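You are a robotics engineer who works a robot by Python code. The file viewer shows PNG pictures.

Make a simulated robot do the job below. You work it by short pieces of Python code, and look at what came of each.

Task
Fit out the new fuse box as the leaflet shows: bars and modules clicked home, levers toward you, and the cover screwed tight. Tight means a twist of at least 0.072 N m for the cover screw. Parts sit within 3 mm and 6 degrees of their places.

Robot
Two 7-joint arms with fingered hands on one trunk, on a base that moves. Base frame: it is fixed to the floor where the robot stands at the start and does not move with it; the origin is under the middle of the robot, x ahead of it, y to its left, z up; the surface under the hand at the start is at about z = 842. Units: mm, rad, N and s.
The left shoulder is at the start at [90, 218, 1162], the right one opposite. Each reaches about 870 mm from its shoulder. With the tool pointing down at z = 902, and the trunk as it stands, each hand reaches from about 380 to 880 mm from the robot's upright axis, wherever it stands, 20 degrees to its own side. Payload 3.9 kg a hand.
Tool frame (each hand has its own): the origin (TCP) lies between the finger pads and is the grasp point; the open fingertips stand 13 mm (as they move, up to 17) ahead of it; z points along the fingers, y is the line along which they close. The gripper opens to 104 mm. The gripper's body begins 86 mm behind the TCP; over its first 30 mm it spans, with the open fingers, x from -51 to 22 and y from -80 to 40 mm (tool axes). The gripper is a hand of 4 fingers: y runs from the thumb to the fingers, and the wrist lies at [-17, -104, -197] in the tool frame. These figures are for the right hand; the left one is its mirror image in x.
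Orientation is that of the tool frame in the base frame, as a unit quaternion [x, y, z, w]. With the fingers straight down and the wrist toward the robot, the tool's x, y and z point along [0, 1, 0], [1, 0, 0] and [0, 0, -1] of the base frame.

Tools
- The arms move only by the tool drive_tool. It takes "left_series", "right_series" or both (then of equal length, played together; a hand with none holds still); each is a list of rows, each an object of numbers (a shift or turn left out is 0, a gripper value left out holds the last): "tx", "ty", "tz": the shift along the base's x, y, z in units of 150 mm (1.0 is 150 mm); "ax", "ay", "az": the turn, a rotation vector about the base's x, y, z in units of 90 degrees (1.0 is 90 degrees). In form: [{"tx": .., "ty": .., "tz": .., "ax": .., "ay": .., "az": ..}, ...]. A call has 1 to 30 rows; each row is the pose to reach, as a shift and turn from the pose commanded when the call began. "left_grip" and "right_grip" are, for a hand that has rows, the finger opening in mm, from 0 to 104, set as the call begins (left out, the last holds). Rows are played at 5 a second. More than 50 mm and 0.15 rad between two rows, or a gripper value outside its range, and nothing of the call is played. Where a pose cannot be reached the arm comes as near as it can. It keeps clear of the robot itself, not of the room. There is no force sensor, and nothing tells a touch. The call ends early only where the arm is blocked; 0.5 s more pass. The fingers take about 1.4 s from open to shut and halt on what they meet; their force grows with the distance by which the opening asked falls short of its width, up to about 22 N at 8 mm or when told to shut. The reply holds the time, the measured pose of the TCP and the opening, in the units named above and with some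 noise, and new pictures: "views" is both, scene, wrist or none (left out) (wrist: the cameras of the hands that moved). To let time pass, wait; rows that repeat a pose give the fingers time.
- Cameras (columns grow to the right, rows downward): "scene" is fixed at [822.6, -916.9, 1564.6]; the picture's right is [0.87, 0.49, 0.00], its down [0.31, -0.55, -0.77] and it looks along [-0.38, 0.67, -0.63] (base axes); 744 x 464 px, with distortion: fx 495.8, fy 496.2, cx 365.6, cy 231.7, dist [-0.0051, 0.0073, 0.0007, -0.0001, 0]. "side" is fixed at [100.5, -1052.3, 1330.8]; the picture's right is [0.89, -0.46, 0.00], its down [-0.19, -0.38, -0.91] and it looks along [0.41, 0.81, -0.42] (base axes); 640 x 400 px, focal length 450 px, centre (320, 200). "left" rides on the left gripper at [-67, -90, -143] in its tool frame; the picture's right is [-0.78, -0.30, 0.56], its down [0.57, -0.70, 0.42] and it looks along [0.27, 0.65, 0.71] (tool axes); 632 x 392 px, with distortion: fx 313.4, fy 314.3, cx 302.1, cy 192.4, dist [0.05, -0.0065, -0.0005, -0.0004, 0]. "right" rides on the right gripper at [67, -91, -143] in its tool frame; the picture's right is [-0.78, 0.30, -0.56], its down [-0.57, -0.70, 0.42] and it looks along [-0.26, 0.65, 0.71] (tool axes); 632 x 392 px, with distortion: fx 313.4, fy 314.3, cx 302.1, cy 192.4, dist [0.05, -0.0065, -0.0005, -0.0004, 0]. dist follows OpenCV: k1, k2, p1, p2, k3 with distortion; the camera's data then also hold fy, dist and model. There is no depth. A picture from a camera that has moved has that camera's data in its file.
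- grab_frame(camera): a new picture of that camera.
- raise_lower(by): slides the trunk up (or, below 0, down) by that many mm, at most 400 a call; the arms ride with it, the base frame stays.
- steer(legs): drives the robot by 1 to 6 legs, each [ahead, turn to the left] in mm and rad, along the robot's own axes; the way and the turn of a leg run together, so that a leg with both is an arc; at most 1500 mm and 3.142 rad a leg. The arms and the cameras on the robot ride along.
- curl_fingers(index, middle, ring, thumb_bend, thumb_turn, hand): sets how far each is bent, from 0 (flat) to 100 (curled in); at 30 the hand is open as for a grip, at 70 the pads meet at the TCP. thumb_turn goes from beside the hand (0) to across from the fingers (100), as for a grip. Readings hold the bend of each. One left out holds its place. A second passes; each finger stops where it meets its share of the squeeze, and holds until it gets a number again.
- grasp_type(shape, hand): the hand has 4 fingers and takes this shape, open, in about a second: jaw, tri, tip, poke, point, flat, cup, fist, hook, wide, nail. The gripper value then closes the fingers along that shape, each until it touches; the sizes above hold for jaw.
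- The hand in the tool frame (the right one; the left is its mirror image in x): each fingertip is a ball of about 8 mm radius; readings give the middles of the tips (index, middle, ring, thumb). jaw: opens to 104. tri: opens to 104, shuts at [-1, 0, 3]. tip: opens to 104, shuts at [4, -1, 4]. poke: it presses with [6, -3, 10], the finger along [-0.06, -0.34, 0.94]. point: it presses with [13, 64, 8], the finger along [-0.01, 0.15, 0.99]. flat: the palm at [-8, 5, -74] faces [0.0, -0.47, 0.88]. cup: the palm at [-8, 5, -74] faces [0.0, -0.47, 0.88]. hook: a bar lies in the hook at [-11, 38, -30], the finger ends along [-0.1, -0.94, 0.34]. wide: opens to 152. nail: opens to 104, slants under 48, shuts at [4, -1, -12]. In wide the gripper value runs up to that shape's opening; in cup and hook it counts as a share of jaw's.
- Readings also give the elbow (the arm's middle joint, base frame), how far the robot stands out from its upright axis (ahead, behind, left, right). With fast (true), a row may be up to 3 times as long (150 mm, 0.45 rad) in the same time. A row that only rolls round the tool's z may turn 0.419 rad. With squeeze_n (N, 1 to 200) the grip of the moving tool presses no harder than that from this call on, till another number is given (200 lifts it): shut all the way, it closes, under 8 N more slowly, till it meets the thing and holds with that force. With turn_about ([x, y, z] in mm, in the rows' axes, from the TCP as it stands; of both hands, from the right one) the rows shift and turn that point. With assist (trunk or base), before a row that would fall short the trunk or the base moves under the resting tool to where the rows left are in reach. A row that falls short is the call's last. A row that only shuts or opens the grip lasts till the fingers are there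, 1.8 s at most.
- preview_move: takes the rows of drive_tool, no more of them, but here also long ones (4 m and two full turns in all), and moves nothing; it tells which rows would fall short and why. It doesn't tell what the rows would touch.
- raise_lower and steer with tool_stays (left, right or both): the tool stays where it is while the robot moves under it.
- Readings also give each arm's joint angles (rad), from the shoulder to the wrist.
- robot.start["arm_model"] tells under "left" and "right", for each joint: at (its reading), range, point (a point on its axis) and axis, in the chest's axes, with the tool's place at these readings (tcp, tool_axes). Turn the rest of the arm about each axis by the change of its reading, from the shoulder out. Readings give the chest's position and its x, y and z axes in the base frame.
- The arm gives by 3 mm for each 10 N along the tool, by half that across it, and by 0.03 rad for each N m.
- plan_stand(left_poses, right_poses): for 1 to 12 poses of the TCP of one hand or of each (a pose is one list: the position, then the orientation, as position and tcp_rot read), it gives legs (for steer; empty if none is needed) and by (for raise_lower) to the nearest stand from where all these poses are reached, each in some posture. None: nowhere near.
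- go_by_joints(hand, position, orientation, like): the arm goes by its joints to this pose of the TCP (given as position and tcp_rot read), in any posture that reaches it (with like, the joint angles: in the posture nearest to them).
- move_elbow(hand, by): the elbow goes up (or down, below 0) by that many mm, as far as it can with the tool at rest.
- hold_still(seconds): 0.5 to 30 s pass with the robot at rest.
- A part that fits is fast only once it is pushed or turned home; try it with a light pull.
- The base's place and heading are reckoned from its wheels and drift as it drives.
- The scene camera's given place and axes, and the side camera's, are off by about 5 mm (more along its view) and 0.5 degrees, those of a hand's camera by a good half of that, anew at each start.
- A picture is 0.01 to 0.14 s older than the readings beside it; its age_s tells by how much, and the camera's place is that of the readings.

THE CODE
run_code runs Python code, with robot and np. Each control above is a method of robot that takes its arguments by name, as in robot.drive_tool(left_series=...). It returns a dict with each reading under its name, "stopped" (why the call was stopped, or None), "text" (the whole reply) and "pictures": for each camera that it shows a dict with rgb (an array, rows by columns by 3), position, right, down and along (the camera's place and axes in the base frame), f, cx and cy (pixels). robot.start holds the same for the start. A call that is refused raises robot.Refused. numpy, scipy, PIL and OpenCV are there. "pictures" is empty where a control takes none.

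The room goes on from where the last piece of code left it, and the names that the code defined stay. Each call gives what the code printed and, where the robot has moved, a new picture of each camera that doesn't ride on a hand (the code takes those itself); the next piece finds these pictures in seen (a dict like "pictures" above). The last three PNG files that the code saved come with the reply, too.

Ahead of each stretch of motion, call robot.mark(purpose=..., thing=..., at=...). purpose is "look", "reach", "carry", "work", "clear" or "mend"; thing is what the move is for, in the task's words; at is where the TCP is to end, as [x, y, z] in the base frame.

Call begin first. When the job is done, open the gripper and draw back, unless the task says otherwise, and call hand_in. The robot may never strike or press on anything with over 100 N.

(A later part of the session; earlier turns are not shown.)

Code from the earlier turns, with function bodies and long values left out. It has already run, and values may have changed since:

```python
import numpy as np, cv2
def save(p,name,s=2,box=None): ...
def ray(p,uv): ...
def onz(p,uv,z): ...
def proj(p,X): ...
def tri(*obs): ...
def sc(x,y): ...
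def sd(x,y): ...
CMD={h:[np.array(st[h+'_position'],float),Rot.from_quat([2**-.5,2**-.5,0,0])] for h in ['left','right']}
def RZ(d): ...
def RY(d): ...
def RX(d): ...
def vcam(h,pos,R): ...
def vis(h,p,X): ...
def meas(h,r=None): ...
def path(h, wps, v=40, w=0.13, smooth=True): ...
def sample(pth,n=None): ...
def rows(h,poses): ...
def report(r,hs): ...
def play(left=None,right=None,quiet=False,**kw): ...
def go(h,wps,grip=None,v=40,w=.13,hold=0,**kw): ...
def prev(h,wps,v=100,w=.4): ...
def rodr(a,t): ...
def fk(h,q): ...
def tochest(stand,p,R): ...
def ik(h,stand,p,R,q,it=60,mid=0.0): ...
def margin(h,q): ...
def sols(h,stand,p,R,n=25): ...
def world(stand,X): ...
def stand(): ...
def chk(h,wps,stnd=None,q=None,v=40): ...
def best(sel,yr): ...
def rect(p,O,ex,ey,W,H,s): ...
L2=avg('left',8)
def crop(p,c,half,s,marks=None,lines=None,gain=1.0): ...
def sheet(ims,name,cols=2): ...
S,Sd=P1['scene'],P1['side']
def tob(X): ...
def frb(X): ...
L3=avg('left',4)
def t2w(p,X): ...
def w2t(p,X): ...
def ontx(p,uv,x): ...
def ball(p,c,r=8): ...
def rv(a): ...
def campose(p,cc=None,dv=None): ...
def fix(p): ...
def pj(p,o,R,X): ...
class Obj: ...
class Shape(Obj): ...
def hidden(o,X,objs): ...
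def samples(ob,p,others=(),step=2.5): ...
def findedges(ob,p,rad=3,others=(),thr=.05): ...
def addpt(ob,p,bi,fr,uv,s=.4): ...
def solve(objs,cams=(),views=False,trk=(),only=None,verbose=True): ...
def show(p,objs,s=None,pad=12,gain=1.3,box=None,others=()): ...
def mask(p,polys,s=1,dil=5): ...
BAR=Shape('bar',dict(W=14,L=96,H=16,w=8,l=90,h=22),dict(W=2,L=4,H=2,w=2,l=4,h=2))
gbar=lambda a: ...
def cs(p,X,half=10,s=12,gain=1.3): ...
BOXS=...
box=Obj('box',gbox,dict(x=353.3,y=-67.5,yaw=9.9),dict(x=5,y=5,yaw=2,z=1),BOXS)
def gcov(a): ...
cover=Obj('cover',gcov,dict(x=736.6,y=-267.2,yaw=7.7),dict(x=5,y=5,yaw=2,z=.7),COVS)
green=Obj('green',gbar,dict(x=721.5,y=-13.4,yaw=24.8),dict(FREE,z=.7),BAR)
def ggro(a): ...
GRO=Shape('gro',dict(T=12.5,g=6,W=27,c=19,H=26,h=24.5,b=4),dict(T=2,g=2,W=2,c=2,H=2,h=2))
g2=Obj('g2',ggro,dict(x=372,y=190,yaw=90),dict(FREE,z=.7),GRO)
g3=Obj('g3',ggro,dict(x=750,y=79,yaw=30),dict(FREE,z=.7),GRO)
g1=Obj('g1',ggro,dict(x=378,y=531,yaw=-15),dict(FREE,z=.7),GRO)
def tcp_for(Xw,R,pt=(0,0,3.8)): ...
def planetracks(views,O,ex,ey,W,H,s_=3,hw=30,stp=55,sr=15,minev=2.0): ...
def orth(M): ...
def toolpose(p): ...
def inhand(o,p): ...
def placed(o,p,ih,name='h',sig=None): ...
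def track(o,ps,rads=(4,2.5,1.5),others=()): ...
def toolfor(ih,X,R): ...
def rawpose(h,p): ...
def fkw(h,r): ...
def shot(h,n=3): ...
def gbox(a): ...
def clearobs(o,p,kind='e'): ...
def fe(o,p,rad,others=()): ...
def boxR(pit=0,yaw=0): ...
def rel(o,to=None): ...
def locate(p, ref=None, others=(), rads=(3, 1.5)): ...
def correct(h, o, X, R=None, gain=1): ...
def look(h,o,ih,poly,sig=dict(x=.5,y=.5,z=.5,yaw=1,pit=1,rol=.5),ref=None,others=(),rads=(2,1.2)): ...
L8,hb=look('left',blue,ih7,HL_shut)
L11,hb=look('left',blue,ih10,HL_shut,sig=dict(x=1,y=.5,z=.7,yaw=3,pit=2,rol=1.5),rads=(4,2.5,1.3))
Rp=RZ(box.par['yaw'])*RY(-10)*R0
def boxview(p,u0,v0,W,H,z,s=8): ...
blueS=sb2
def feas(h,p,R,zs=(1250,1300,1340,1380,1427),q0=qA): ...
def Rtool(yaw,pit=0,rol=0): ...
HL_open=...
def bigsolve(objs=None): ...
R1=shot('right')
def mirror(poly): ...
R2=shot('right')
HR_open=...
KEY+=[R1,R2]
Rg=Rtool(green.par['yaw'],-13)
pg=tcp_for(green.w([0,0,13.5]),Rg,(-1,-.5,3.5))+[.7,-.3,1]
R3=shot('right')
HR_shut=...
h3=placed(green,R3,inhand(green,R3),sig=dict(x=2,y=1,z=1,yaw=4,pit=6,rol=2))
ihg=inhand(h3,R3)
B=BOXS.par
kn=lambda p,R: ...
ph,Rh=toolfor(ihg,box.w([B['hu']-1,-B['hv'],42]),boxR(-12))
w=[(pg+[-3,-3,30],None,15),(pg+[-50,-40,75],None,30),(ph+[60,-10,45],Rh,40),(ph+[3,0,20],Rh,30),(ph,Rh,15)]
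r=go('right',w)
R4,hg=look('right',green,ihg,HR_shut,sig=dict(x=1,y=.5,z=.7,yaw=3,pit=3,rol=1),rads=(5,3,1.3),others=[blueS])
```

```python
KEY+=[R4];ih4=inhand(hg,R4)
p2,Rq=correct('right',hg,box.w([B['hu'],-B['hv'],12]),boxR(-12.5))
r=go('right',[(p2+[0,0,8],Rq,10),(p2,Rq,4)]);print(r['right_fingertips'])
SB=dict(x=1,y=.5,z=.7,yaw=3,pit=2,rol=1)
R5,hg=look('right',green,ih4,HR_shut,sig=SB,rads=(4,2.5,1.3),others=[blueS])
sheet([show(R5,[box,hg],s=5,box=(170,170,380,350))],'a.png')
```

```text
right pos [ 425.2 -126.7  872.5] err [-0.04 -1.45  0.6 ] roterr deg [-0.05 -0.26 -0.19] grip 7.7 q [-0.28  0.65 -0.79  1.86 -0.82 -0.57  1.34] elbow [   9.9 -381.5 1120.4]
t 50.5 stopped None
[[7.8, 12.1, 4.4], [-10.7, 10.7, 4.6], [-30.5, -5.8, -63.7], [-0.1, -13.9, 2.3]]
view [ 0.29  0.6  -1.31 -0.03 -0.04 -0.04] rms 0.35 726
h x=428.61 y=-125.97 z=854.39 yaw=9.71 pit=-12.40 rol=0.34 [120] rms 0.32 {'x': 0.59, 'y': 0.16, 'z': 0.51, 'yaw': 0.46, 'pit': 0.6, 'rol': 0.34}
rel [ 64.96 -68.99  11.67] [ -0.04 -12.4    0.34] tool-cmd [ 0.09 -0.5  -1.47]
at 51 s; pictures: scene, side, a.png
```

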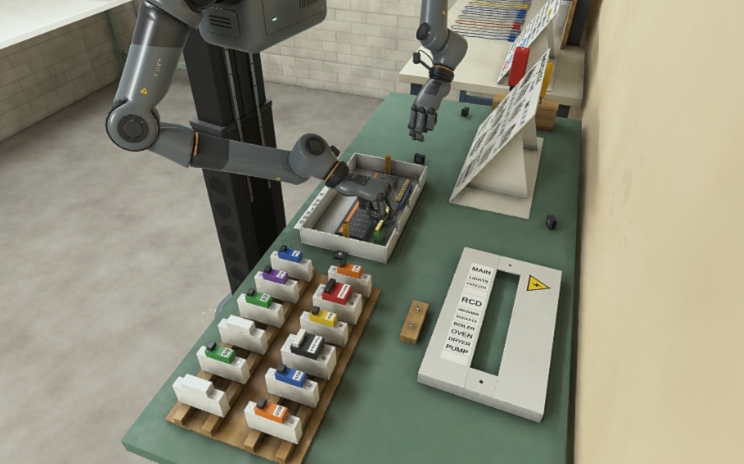

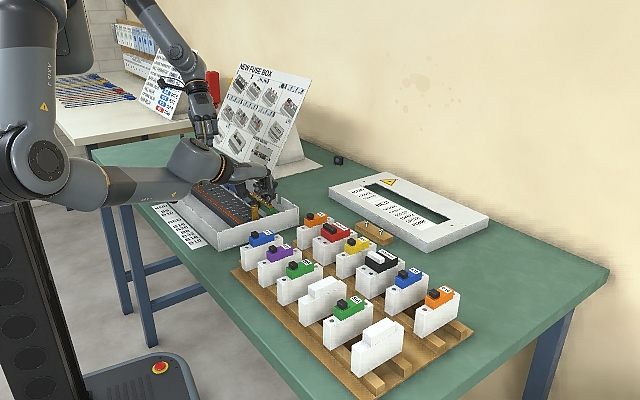

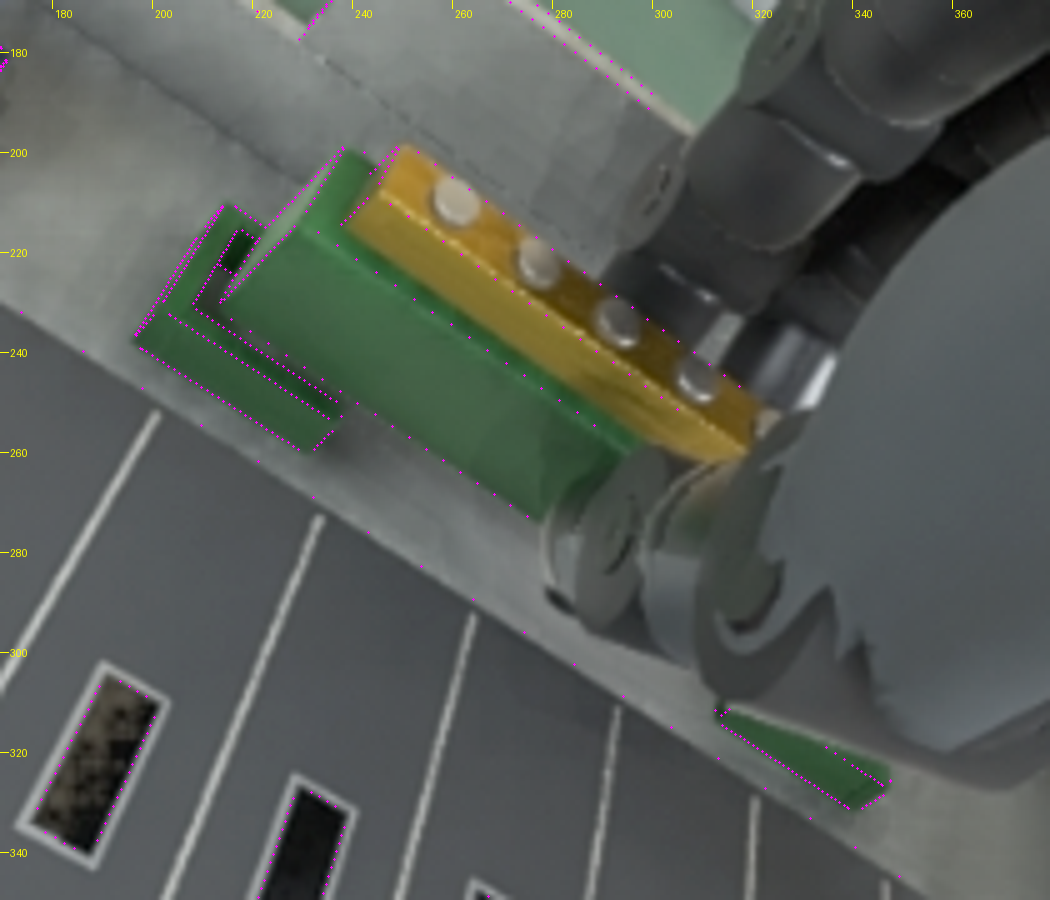

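```python
ih5g=inhand(hg,R5)
p3,_=correct('right',hg,box.w([B['hu'],-B['hv'],5.7]))
r=go('right',[(p3+[0,0,5.8],None,2),(p3,None,2.2)]);print(r['right_fingertips'])
R6,hg=look('right',green,ih5g,HR_shut,sig=SB,rads=(4,2.5,1.3),others=[blueS])
sheet([show(R6,[box,hg],s=4,box=(170,170,380,350))],'a.png')
```

```text
right pos [ 426.6 -124.1  866.8] err [ 0.61 -0.    0.87] roterr deg [-0.08 -0.26 -0.03] grip 7.3 q [-0.27  0.63 -0.79  1.84 -0.83 -0.56  1.35] elbow [   7.1 -375.4 1115.9]
t 51.8 stopped None
[[7.8, 12.1, 4.4], [-10.7, 10.7, 4.6], [-30.3, -4.3, -64.7], [0.5, -13.9, 3.1]]
view [ 0.2   0.4  -1.64 -0.   -0.11 -0.17] rms 0.40 732
h x=430.11 y=-123.76 z=848.50 yaw=10.01 pit=-10.04 rol=-0.41 [106] rms 0.45 {'x': 0.61, 'y': 0.2, 'z': 0.54, 'yaw': 0.61, 'pit': 0.64, 'rol': 0.4}
rel [ 66.81 -67.07   5.78] [  0.26 -10.04  -0.41] tool-cmd [ 0.8   0.54 -1.1 ]
at 52 s; pictures: scene, side, a.png
```

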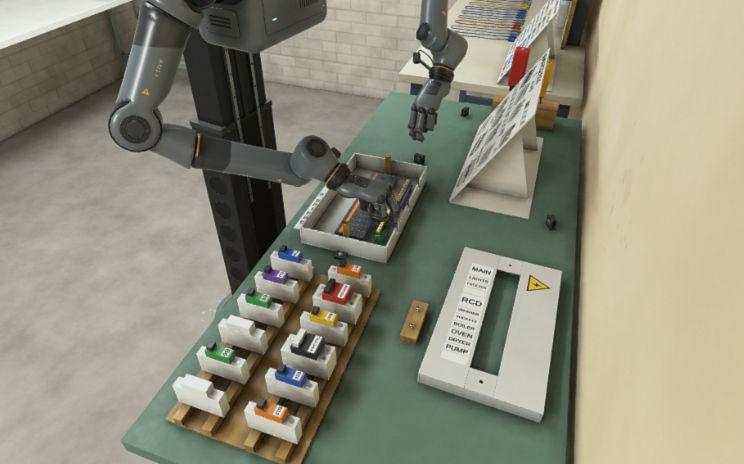

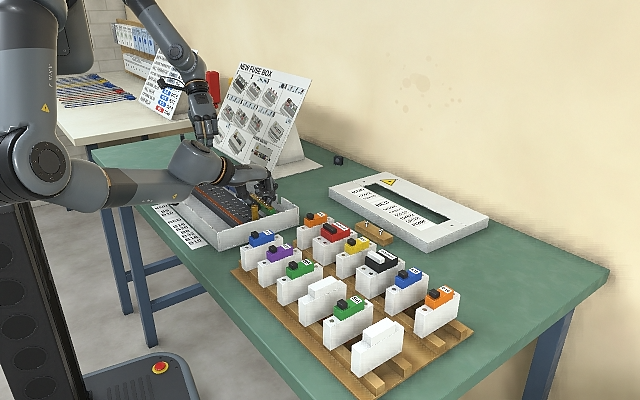

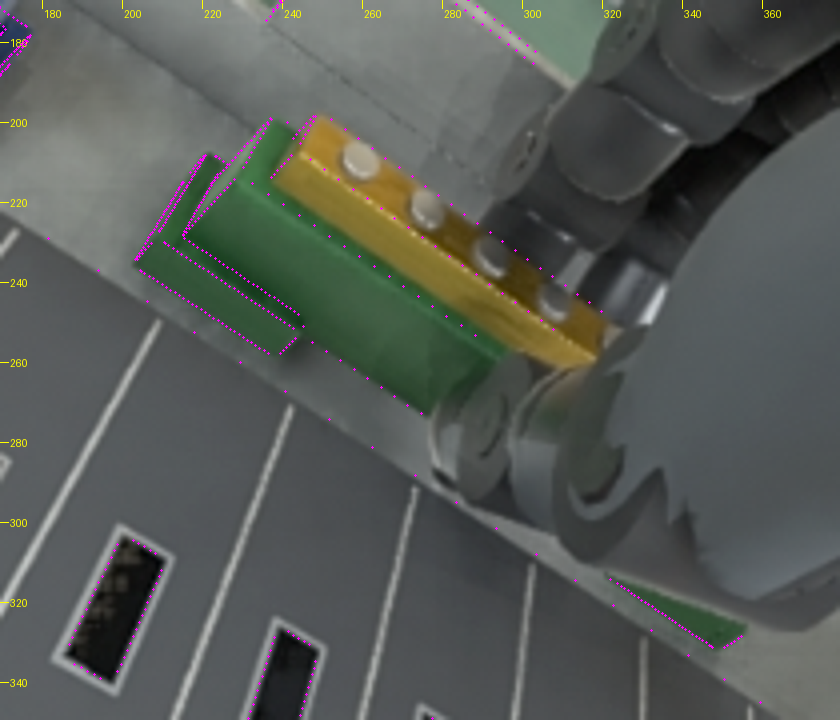

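```python
pa=tcp_for(box.w([B['hu']-3,-B['hv'],48]),Rp,(-2,0,3.8))
robot.mark(purpose='work',thing='green bar',at=pa.tolist())
p0,Rc=CMD['right']
r=play(right=[(p0,Rc)]*2+sample(path('right',[(p0+[-1,0,14],Rc,7),(pa,Rp,9,.06)])),right_grip=19)
R7=shot('right');mask(R7,[HR_shut],2,11)
def seatfit(p,geo,shape,X,sig,others=(),rads=(4,2.5,1.3),yaw=0):
    o=Obj('seat',geo,dict(zip('xyz',box.w(X)),yaw=box.par['yaw']+yaw),sig,shape)
    locate(p,others=[o,*others],rads=(5,3,1.5));track(o,[p],rads,[box,*others]);print('rel',*rel(o));return o
SS=dict(x=.7,y=.7,z=2,yaw=1,pit=4,rol=2)
gs=seatfit(R7,gbar,BAR,[B['hu'],-B['hv'],4.5],SS,[blueS])
t,e=rel(gs)
if abs(t[0]-B['hu'])<1.5 and t[2]<6.5 and np.abs(e).max()<4:
    pc=tcp_for(box.w([B['hu'],-B['hv'],38.5]),Rp,(-2,4.5,3.8))
    r=go('right',[(pc+[0,0,4],Rp,3),(pc-[0,0,9],Rp,3.3)],grip=0,hold=1);print(r['right_fingertips'])
    R8=shot('right');mask(R8,[HR_shut],2,11)
    gs2=seatfit(R8,gbar,BAR,[B['hu'],-B['hv'],4.5],SS,[blueS]);print(toolpose(R8)[0]-CMD['right'][0])
    sheet([boxview(R7,100,30,165,60,9.4),boxview(R8,100,30,165,60,9.4)],'a.png',1)
```

```text
right pos [ 426.3 -122.9  894.1] err [ 0.88  0.56 -0.36] roterr deg [-0.17 -0.12 -0.23] grip 19.5 q [-0.14  0.73 -0.88  2.03 -0.41 -0.85  1.13] elbow [  49.5 -400.1 1127.8]
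t 54.4 stopped None
view [-0.03  0.1  -0.66  0.   -0.09 -0.08] rms 0.32 636
seat x=429.14 y=-124.71 z=846.79 yaw=9.60 pit=-0.67 rol=-0.39 [117] rms 0.27 {'x': 0.5, 'y': 0.19, 'z': 0.78, 'yaw': 0.37, 'pit': 0.57, 'rol': 0.46}
rel [ 65.7  -67.84   4.06] [-0.15 -0.67 -0.39]
right pos [ 427.5 -122.4  882.5] err [3.49 1.3  7.32] roterr deg [-0.06 -0.84  0.1 ] grip 0.1 q [-0.14  0.71 -0.88  1.98 -0.44 -0.81  1.14] elbow [  43.5 -394.4 1124.1]
t 56.5 stopped None
[[6.9, 3.2, 4.5], [-11.1, 2.0, 2.3], [-30.2, -6.6, -58.1], [-0.9, -2.7, 1.0]]
view [-0.56  0.45 -0.48 -0.07 -0.12 -0.11] rms 0.33 670
seat x=428.92 y=-124.62 z=845.52 yaw=9.81 pit=5.73 rol=0.12 [85] rms 0.38 {'x': 0.61, 'y': 0.22, 'z': 0.91, 'yaw': 0.52, 'pit': 0.79, 'rol': 0.57}
rel [ 65.5  -67.71   2.8 ] [0.06 5.73 0.12]
[2.86 0.96 5.53]
at 56 s; pictures: scene, side, a.png
```

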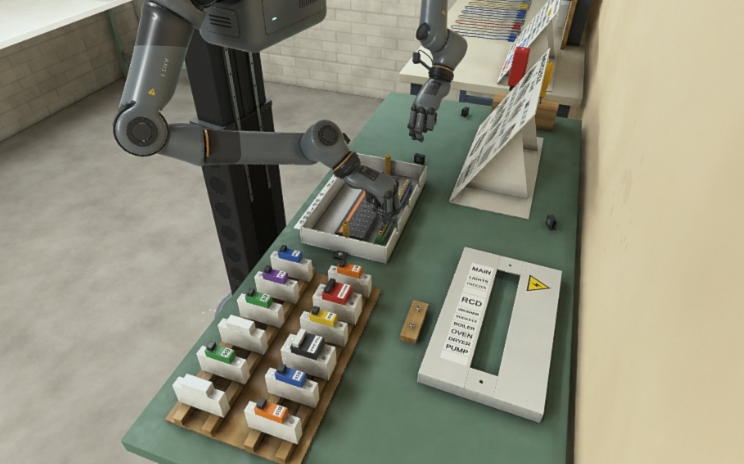

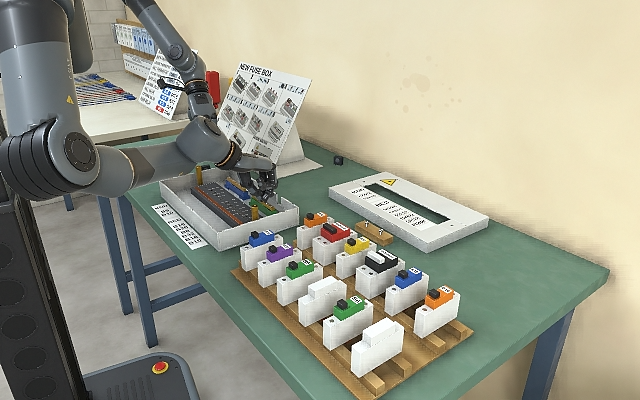

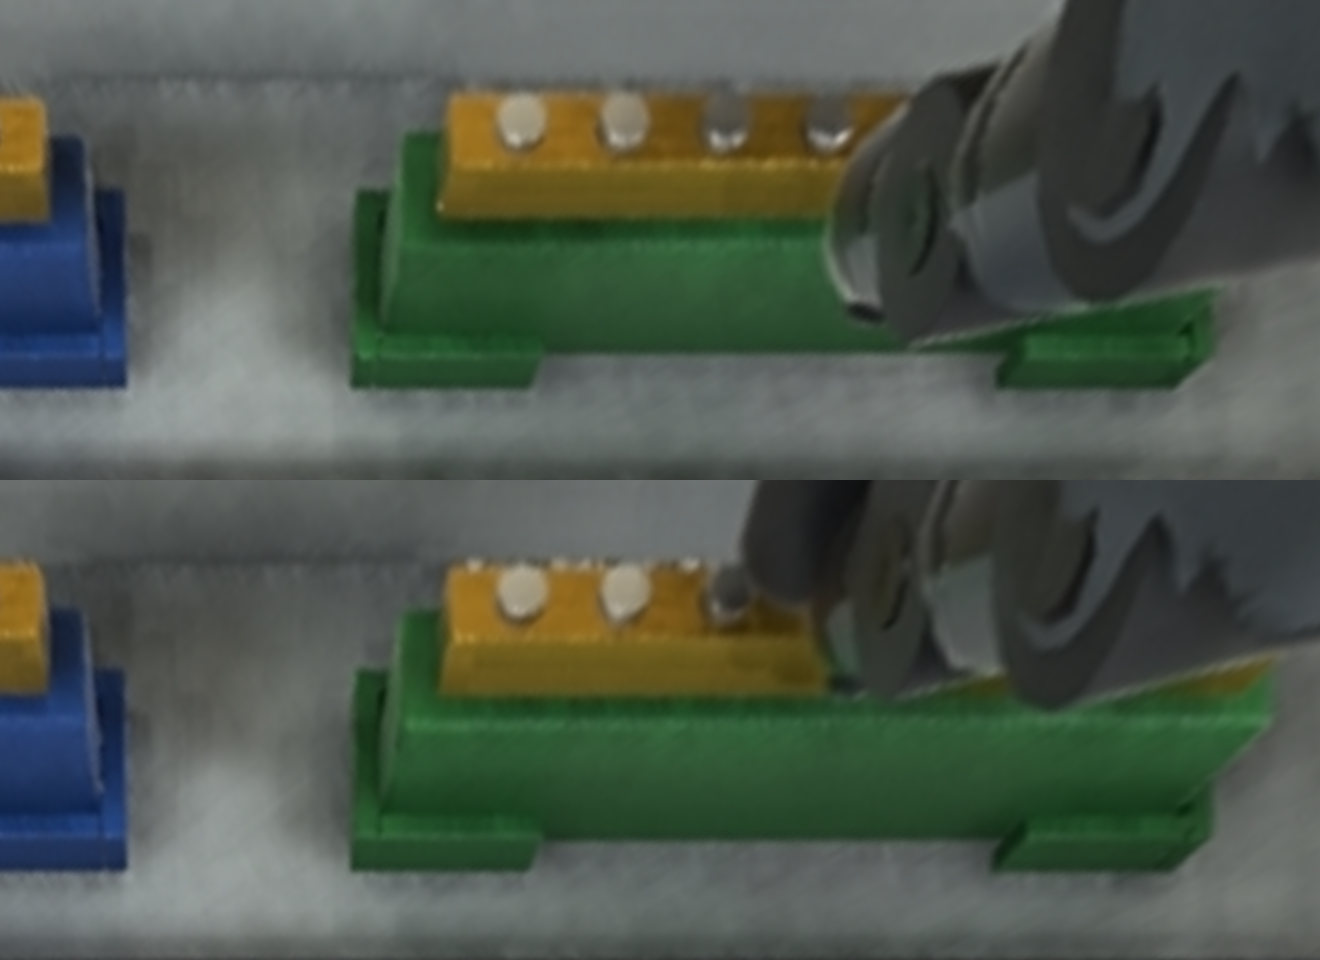

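```python
greenS=Obj('greenS',gbar,dict(zip('xyz',box.w([B['hu'],-B['hv'],B['f']])),yaw=box.par['yaw']),{},BAR)
blueS=Obj('blueS',gbar,dict(zip('xyz',box.w([B['hu'],B['hv'],B['f']])),yaw=box.par['yaw']),{},BAR)
Rg2=Rtool(g2.par['yaw']-180);pg2=tcp_for(g2.w([0,0,17.5]),Rg2,(1.3,-.9,3.3))
wr=[(pc+[0,0,30],None,13),(pc+[30,-10,75],Rtool(15,-10,5),30),([600,-150,975],Rtool(28,-10,14),35)]
chk('right',wr)
sr=sample(path('right',wr));sl=sample(path('left',[(pg2+[0,0,20],Rg2,12),(pg2,Rg2,6)]),len(sr))
robot.mark(purpose='reach',thing='grommet',at=pg2.tolist())
r=play(left=sl,right=sr,right_grip=32)
L16=shot('left');mask(L16,[HL_open],2);print(L16['raw'])
gq=Obj('g',ggro,dict(g2.par),dict(x=2,y=2,z=.3,yaw=2),GRO);track(gq,[L16],(4,2,1.3));print(inhand(gq,L16)[0])
sheet([show(L16,[gq],s=6,box=(250,190,400,320),gain=1.8)],'a.png')
```

```text
right min margin 0.33 q [ 0.61  1.06 -1.04  1.78  0.98 -0.43  0.49] elbow [ 225. -447. 1246.]
left pos [367.1 186.1 862.6] err [-0.85 -0.38 -0.05] roterr deg [ 0.    0.   -0.18] grip 32.9 q [ 1.1   1.25 -1.92  2.03  1.9  -0.27 -1.11] elbow [ 253.1  458.3 1342.8]
right pos [ 600.3 -149.8  976.1] err [0.3 0.2 1.1] roterr deg [-0.14  0.12  0.19] grip 31.3 q [ 0.6   1.06 -1.02  1.78  0.98 -0.44  0.47] elbow [ 222.7 -446.  1242.4]
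t 59.1 stopped None
[[-1.04 -0.41  0.73]
 [-0.85 -0.38 -0.05]
 [ 0.19 -0.11 -0.13]
 [-0.25 -0.42 -0.37]]
g x=369.26 y=187.46 z=841.80 yaw=90.95 [84] rms 0.31 {'x': 0.16, 'y': 0.27, 'z': 0.3, 'yaw': 0.97}
[ 1.57 -1.35 20.47]
at 59 s; pictures: scene, side, a.png
```

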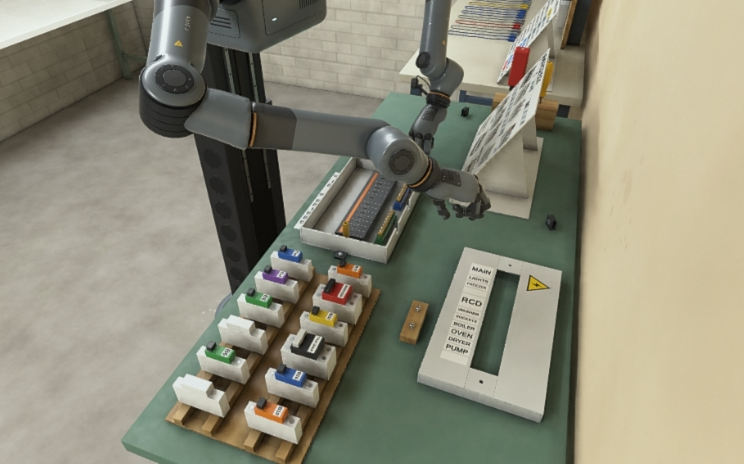

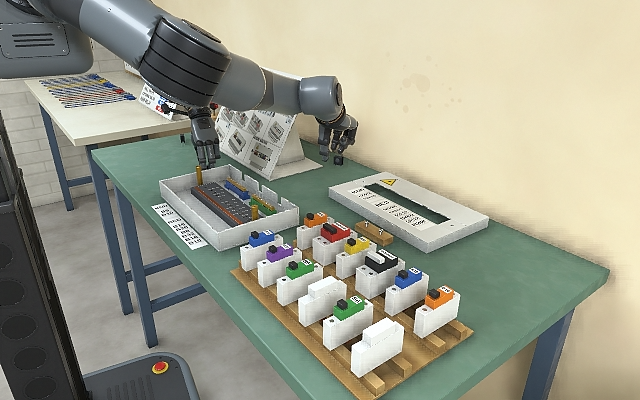

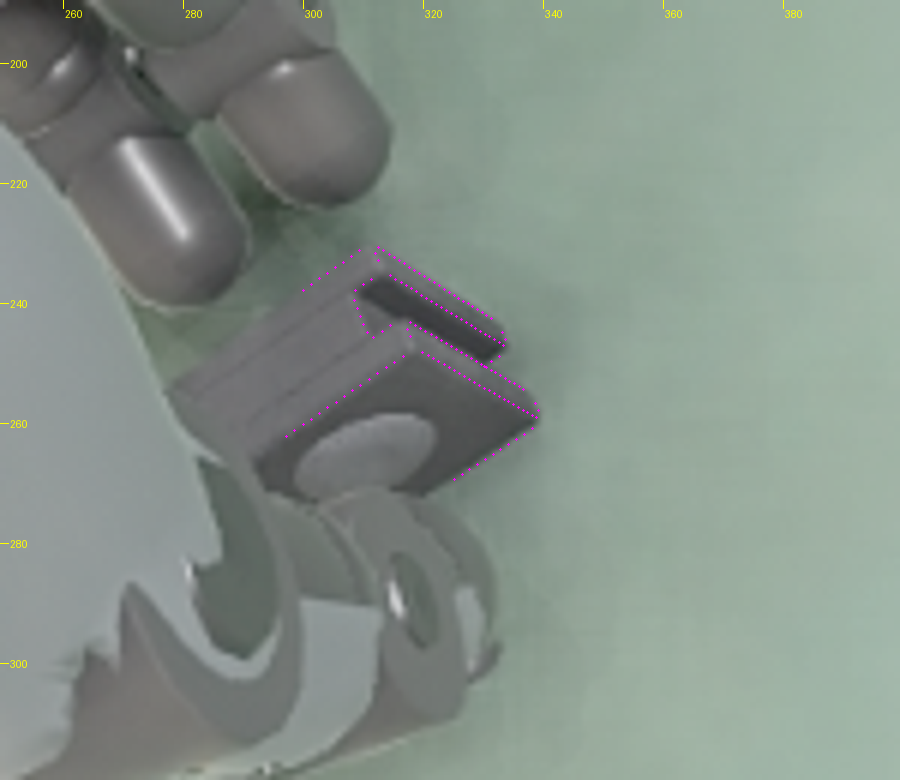

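```python
r=go('left',[(pg2,None)],grip=0);print(r['left_fingertips'])
HL_g=[(0,390),(215,285),(390,222),(440,235),(560,318),(600,385),(630,435),(622,452),(570,490),(552,492),(568,510),(590,505),(620,503),(648,530),(652,565),(590,600),(480,635),(330,550),(190,784),(0,784)]
L17=shot('left');mask(L17,[HL_g],2,3)
SG=dict(x=1,y=.7,z=.5,yaw=3,pit=4,rol=3)
h17=placed(g2,L17,inhand(gq,L16),sig=SG);track(h17,[L17],(3,2,1.3));ih=inhand(h17,L17);print(ih[0])
sheet([show(L17,[h17],s=8,box=(260,200,370,300),gain=1.8)],'a.png')
```

```text
left pos [367.6 186.3 862.4] err [-0.35 -0.18 -0.25] roterr deg [ 0.11  0.11 -0.18] grip 9.6 q [ 1.1   1.25 -1.92  2.03  1.9  -0.27 -1.11] elbow [ 253.1  458.3 1342.8]
t 60.6 stopped None
[[-8.0, 11.1, 3.8], [10.7, 8.6, 4.6], [29.8, -6.3, -54.9], [-0.7, -13.4, 3.0]]
h x=369.02 y=187.61 z=842.24 yaw=93.17 pit=1.02 rol=-0.34 [82] rms 0.35 {'x': 0.27, 'y': 0.34, 'z': 0.46, 'yaw': 0.92, 'pit': 0.75, 'rol': 0.81}
[ 1.99 -1.49 20.47]
at 61 s; pictures: scene, side, a.png
```

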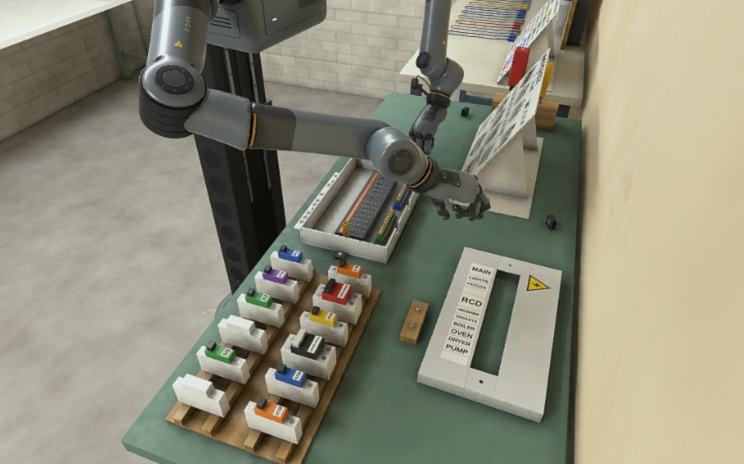

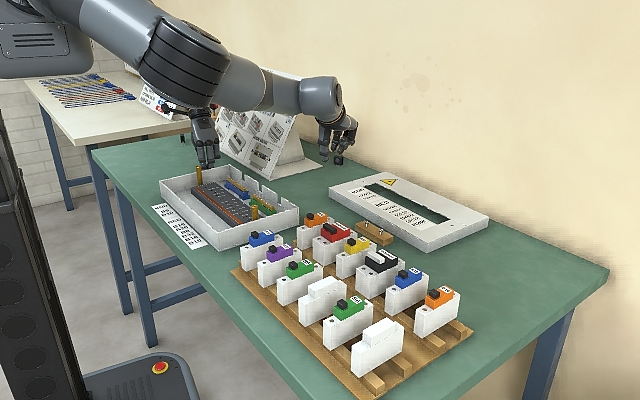

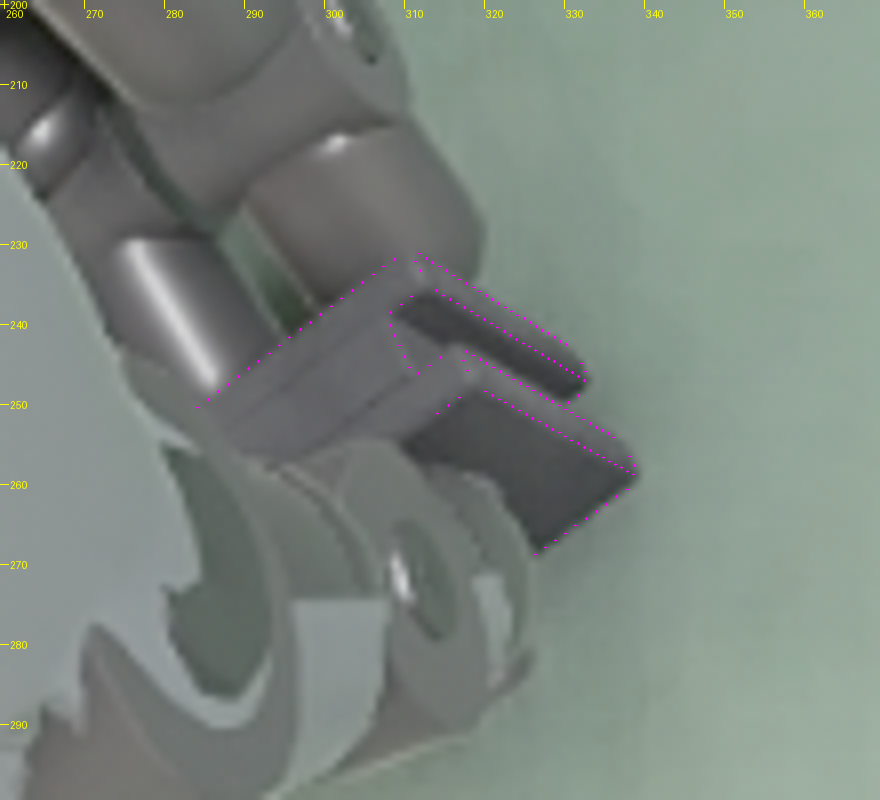

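```python
UW=B['D']/2-B['t']/2;print(UW)
ph,Rh=toolfor(ih,box.w([UW,0,B['Hh']+7]),boxR(0,180))
w=[(pg2+[0,0,30],None,15),(pg2+[8,-20,70],Rtool(-75),30,.12),(ph+[-8,25,22],Rh,40,.14),(ph,Rh,14)]
chk('left',w)
robot.mark(purpose='carry',thing='grommet',at=ph.tolist())
r=go('left',w);print(r['left_fingertips'])
SG=dict(x=.6,y=.5,z=.4,yaw=3,pit=2,rol=2)
L18,hq=look('left',g2,ih,HL_g,sig=SG,rads=(3,2,1.3),others=[blueS,greenS])
sheet([show(L18,[box,hq],s=7,box=(250,190,410,330),gain=1.6,others=[blueS,greenS])],'a.png')
```

```text
97.83363423001185
left min margin 0.23 q [ 0.34  0.23 -1.15  1.71 -0.21 -1.48  1.39] elbow [ 184.  256. 1090.]
left pos [450.1 -54.1 913.8] err [-1.33 -0.1   0.11] roterr deg [0.11 0.08 0.1 ] grip 6.4 q [ 0.51  0.33 -1.3   1.75 -0.06 -1.5   1.56] elbow [ 224.9  277.6 1114.5]
t 64.7 stopped None
[[-8.0, 11.1, 3.8], [10.7, 8.6, 4.6], [30.3, -4.3, -62.9], [0.3, -13.0, 1.5]]
view [-0.11  0.18  0.13  0.01  0.04 -0.01] rms 0.28 544
h x=447.77 y=-53.21 z=893.27 yaw=-168.05 pit=-1.95 rol=-1.26 [68] rms 0.29 {'x': 0.36, 'y': 0.27, 'z': 0.38, 'yaw': 0.94, 'pit': 1.04, 'rol': 0.68}
rel [96.17 -0.53 50.55] [-177.8    -1.95   -1.26] tool-cmd [-1.68 -0.79 -0.01]
at 65 s; pictures: scene, side, a.png
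```

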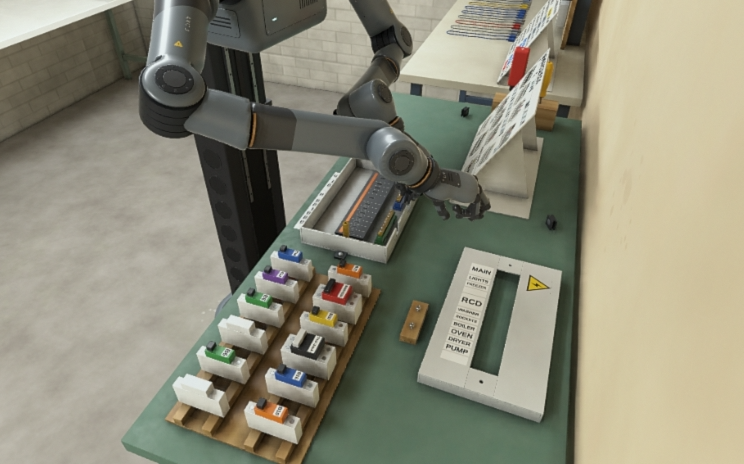

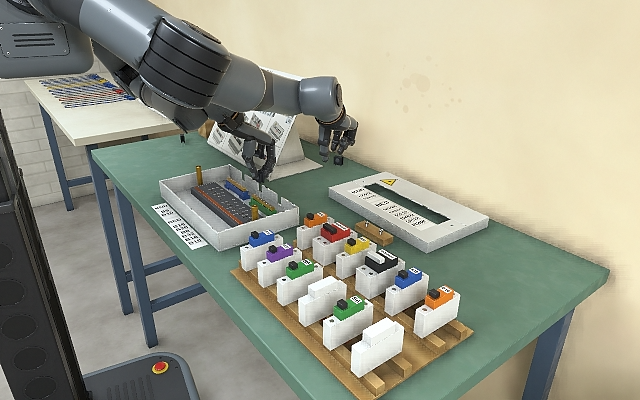

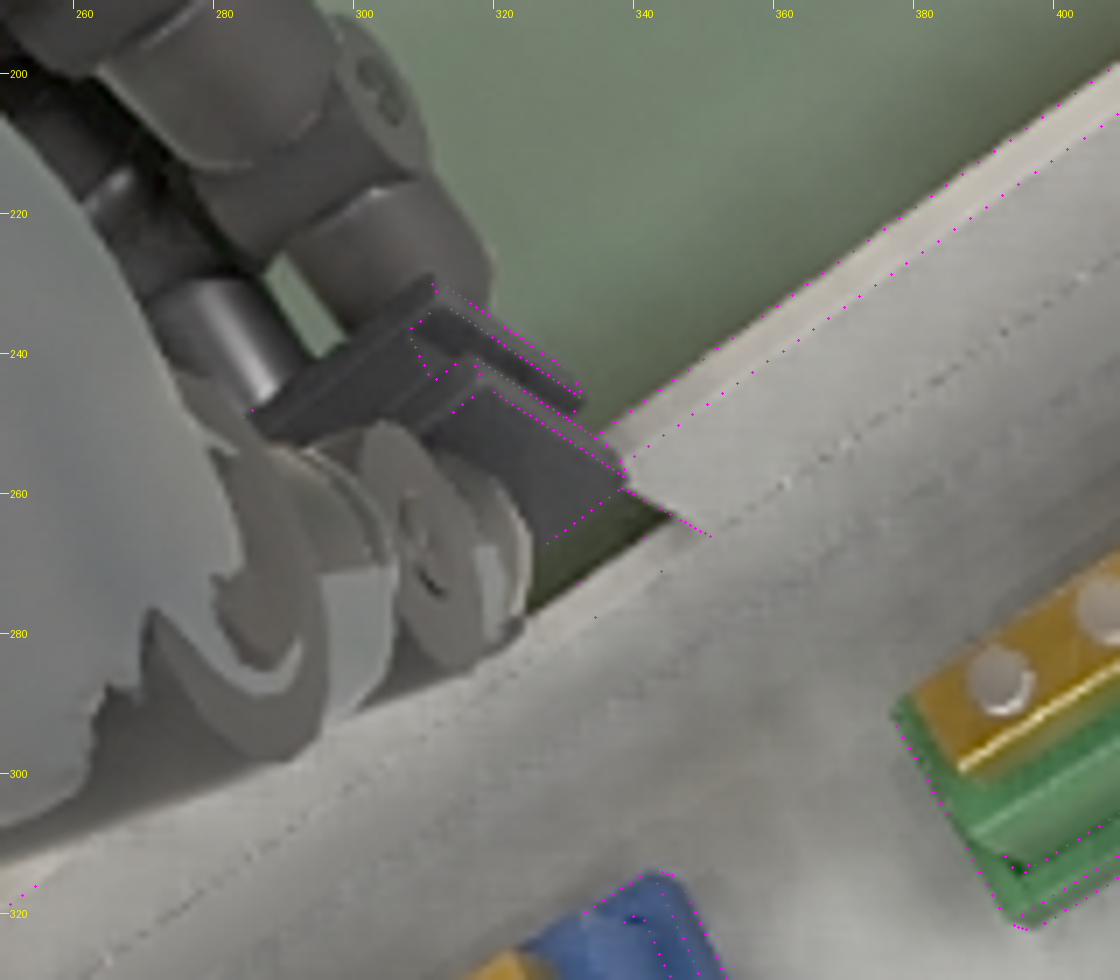

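```python
ih2=inhand(hq,L18)
p2,Rq=correct('left',hq,box.w([UW,0,B['Hh']+1.5]),boxR(0,180))
r=go('left',[(p2,Rq,2.5,.02)]);print(r['left_fingertips'])
L19,hq=look('left',g2,ih2,HL_g,sig=SG,rads=(3,2,1.3),others=[blueS,greenS])
sheet([show(L19,[box,hq],s=7,box=(270,210,390,310),gain=1.6,others=[blueS,greenS])],'a.png')
```

```text
left pos [451.4 -54.5 908.1] err [-0.78 -1.49 -0.19] roterr deg [-0.29 -0.04 -0.06] grip 6.2 q [ 0.5   0.36 -1.32  1.75 -0.11 -1.44  1.57] elbow [ 224.3  284.3 1115.8]
t 65.7 stopped None
[[-8.0, 11.1, 3.8], [10.7, 8.6, 4.6], [30.3, -4.3, -62.9], [0.3, -13.0, 1.5]]
view [-0.47 -0.46 -0.15  0.1   0.07  0.08] rms 0.29 552
h x=449.70 y=-53.35 z=887.16 yaw=-169.54 pit=0.39 rol=1.23 [69] rms 0.31 {'x': 0.38, 'y': 0.28, 'z': 0.38, 'yaw': 0.94, 'pit': 1.13, 'rol': 0.7}
rel [98.05 -0.99 44.44] [-179.29    0.39    1.23] tool-cmd [-1.36 -1.15 -0.54]
at 66 s; pictures: scene, side, a.png
```

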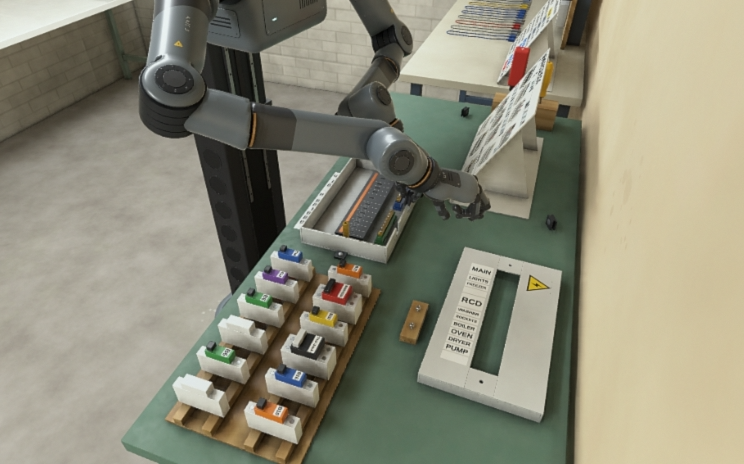

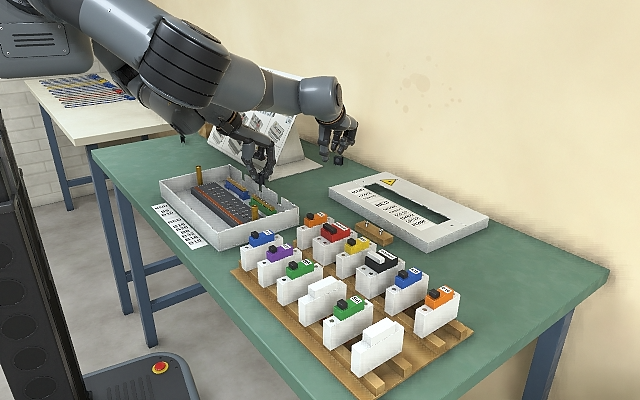

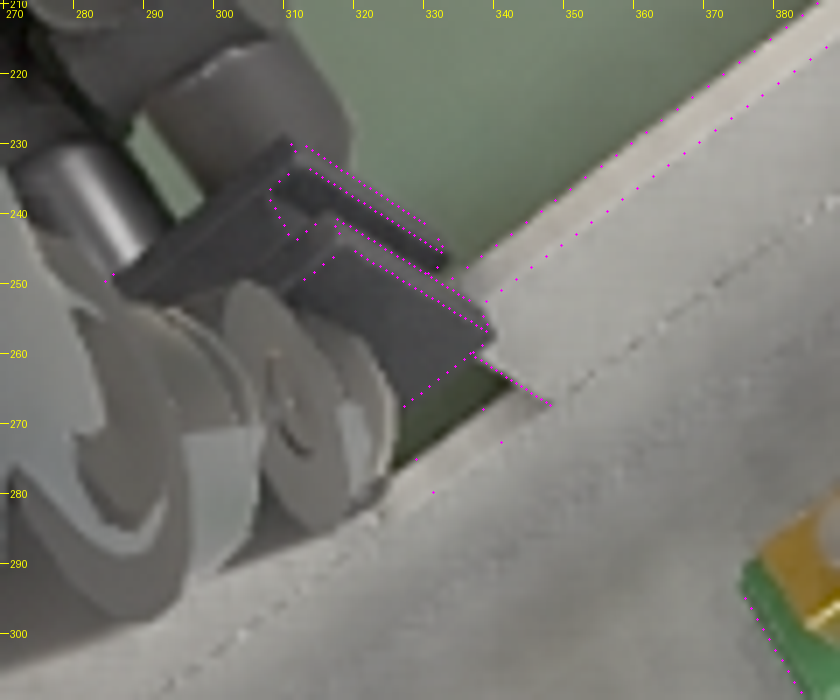

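```python
ih3=inhand(hq,L19)
p3,_=correct('left',hq,box.w([UW,0,B['Hh']-7]))
r=go('left',[(p3+[0,0,7.8],None,2),(p3,None,2)]);print(r['left_fingertips'])
L20,hq=look('left',g2,ih3,HL_g,sig=SG,rads=(3,2,1.3),others=[blueS,greenS])
sheet([show(L20,[box,hq],s=7,box=(270,210,390,310),gain=1.6,others=[blueS,greenS])],'a.png')
```

```text
left pos [451.6 -53.6 899.7] err [-0.21 -1.53 -0.67] roterr deg [-0.29 -0.04 -0.06] grip 6.1 q [ 0.49  0.36 -1.33  1.73 -0.12 -1.42  1.58] elbow [ 223.8  287.5 1113.6]
t 67.0 stopped None
[[-8.0, 11.1, 3.8], [10.7, 8.6, 4.6], [30.3, -4.3, -62.9], [0.3, -13.0, 1.5]]
view [-0.05  0.46  0.12  0.03  0.02  0.07] rms 0.29 547
h x=449.77 y=-52.32 z=879.23 yaw=-169.51 pit=0.25 rol=1.78 [66] rms 0.24 {'x': 0.34, 'y': 0.26, 'z': 0.37, 'yaw': 0.99, 'pit': 1.1, 'rol': 0.72}
rel [98.29  0.01 36.5 ] [-179.26    0.25    1.78] tool-cmd [-0.8  -0.84 -0.48]
at 67 s; pictures: scene, side, a.png
```

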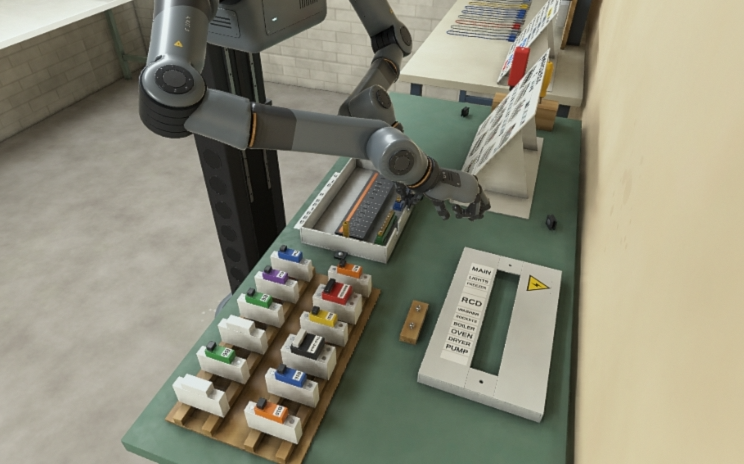

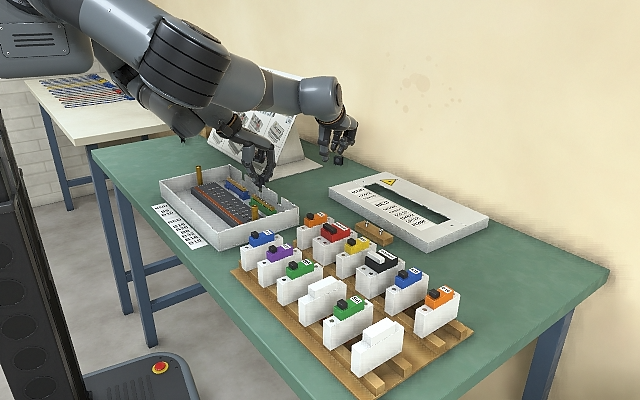

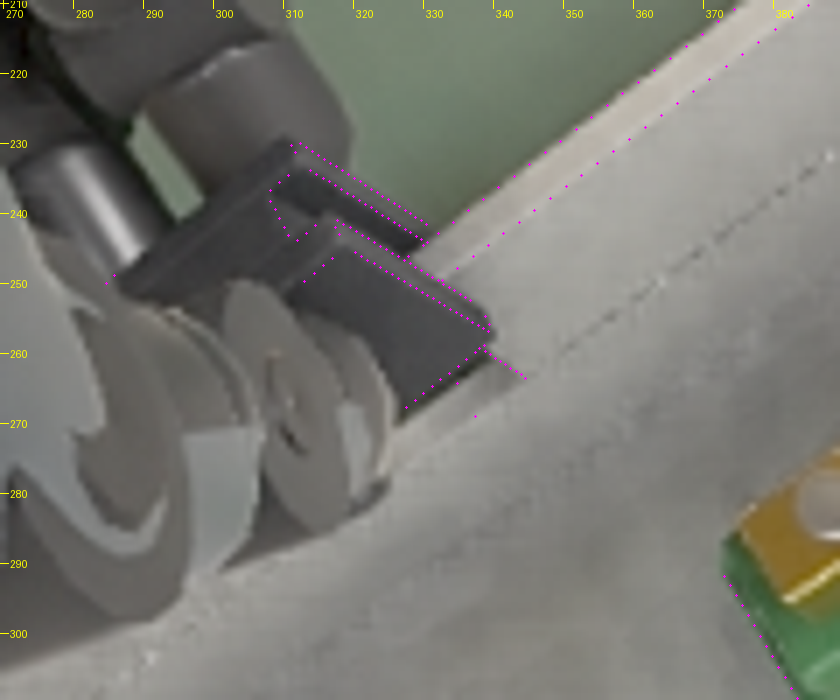

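```python
ih4=inhand(hq,L20)
p4,_=correct('left',hq,box.w([UW,0,B['Hh']-25]))
robot.mark(purpose='work',thing='grommet',at=(p4-[0,0,6]).tolist())
r=go('left',[(p4+[0,0,3],None,5),(p4-[0,0,6],None,3)]);print(r['left_fingertips'])
SGz=dict(x=.6,y=.5,z=1.5,yaw=3,pit=2,rol=2)
L21,hq=look('left',g2,ih4,HL_g,sig=SGz,rads=(4,2,1.3),others=[blueS,greenS])
sheet([show(L21,[box,hq],s=7,box=(270,210,390,310),gain=1.6,others=[blueS,greenS])],'a.png')
```

```text
left pos [451.6 -53.2 881.6] err [ 0.24 -1.05  5.22] roterr deg [-0.27 -0.37 -0.05] grip 6.4 q [ 0.48  0.35 -1.34  1.67 -0.14 -1.37  1.6 ] elbow [ 219.8  284.5 1112.7]
t 68.5 stopped None
[[-8.0, 11.1, 3.8], [10.7, 8.6, 4.6], [30.3, -4.3, -62.9], [-1.0, -12.6, 2.1]]
view [-0.64  0.46  0.57  0.04  0.07  0.1 ] rms 0.30 599
h x=449.32 y=-52.93 z=860.82 yaw=-170.36 pit=0.10 rol=0.54 [40] rms 0.39 {'x': 0.45, 'y': 0.34, 'z': 0.83, 'yaw': 1.36, 'pit': 1.02, 'rol': 0.8}
rel [97.75 -0.51 18.1 ] [179.89   0.1    0.54] tool-cmd [-0.86 -1.6   4.74]
at 69 s; pictures: scene, side, a.png
```

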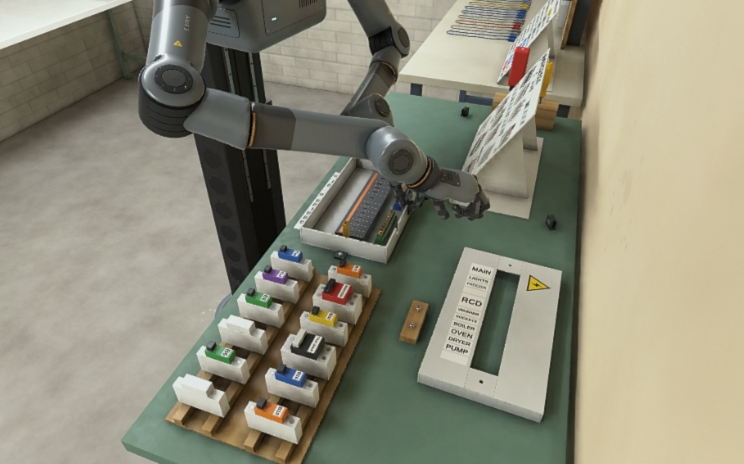

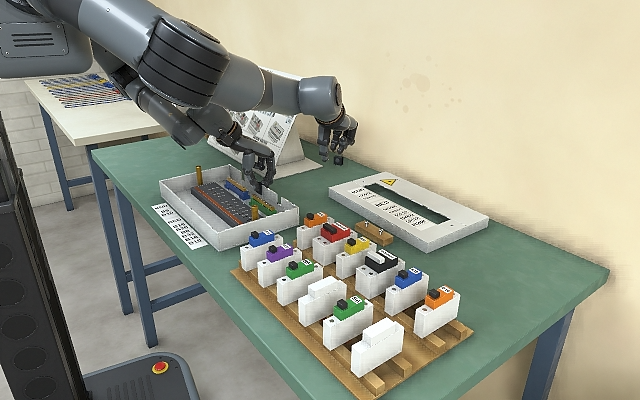

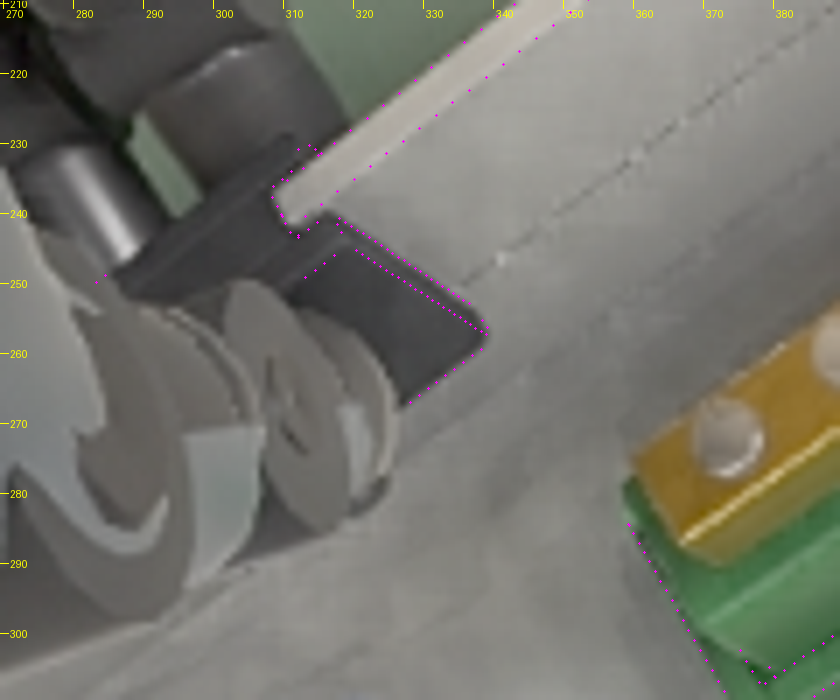

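```python
print([onz(fix(L2),u,842) for u in [(266.5,375),(316,335)]],[onz(fix(L3),u,842) for u in [(152,342),(193,303)]],tri((fix(L2),(230,340)),(fix(Sd),(197.3,116))))
gm=Obj('gm',ggro,dict(zip('xyz',box.w([UW,0,B['Hh']-25])),yaw=box.par['yaw']),{},GRO)
Rg1=Rtool(g1.par['yaw']);pg1=tcp_for(g1.w([0,0,17.5]),Rg1,(1.3,-.9,3.3))
robot.mark(purpose='clear',thing='grommet',at=(p4+[0,0,40]).tolist())
Rc=CMD['left'][1]
r=go('left',[(p4,None,6)])
r=play(left=[(p4,Rc)]*2+sample(path('left',[(p4+[0,0,20],None,10),(p4+[-5,15,50],None,20),([400,150,965],Rtool(0),45),(pg1+[0,-40,80],Rg1,45),(pg1+[0,0,42],Rg1,25)])),left_grip=32)
robot.mark(purpose='reach',thing='grommet',at=pg1.tolist())
L22=shot('left');mask(L22,[HL_open],2);print(L22['raw'])
gq=Obj('g',ggro,dict(g1.par),dict(x=2,y=2,z=.3,yaw=4),GRO);track(gq,[L22],(4,2,1.3))
save(L22,'l.png');sheet([show(L22,[gq],s=6,gain=1.8)],'a.png')
```

```text
[array([446.29, 590.67, 842.  ]), array([476.58, 532.  , 842.  ])] [array([446.74, 591.58, 842.  ]), array([458.28, 522.71, 842.  ])] (array([450.62, 594.24, 907.16]), [0.3, 0.3])
left pos [451.4 -52.9 882.6] err [ 0.04 -0.75  0.22] roterr deg [-0.04 -0.11 -0.06] grip 6.3 q [ 0.47  0.35 -1.34  1.68 -0.14 -1.38  1.59] elbow [ 217.3  283.3 1110.2]
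t 69.1 stopped None
left pos [375.3 523.5 905.6] err [-0.46 -0.5   0.75] roterr deg [-0.1  -0.23 -0.04] grip 32.6 q [-0.59  1.31 -0.13  1.49 -0.94  0.38  2.03] elbow [  -5.2  500.  1291.1]
t 74.8 stopped None
[[-1.18  0.42 -0.55]
 [-0.46 -0.5   0.75]
 [-1.59 -0.38  1.53]
 [-0.87 -0.06  0.14]]
g x=375.03 y=525.27 z=842.04 yaw=-9.30 [83] rms 0.24 {'x': 0.2, 'y': 0.15, 'z': 0.3, 'yaw': 0.75}
at 75 s; pictures: scene, side, l.png, a.png
```

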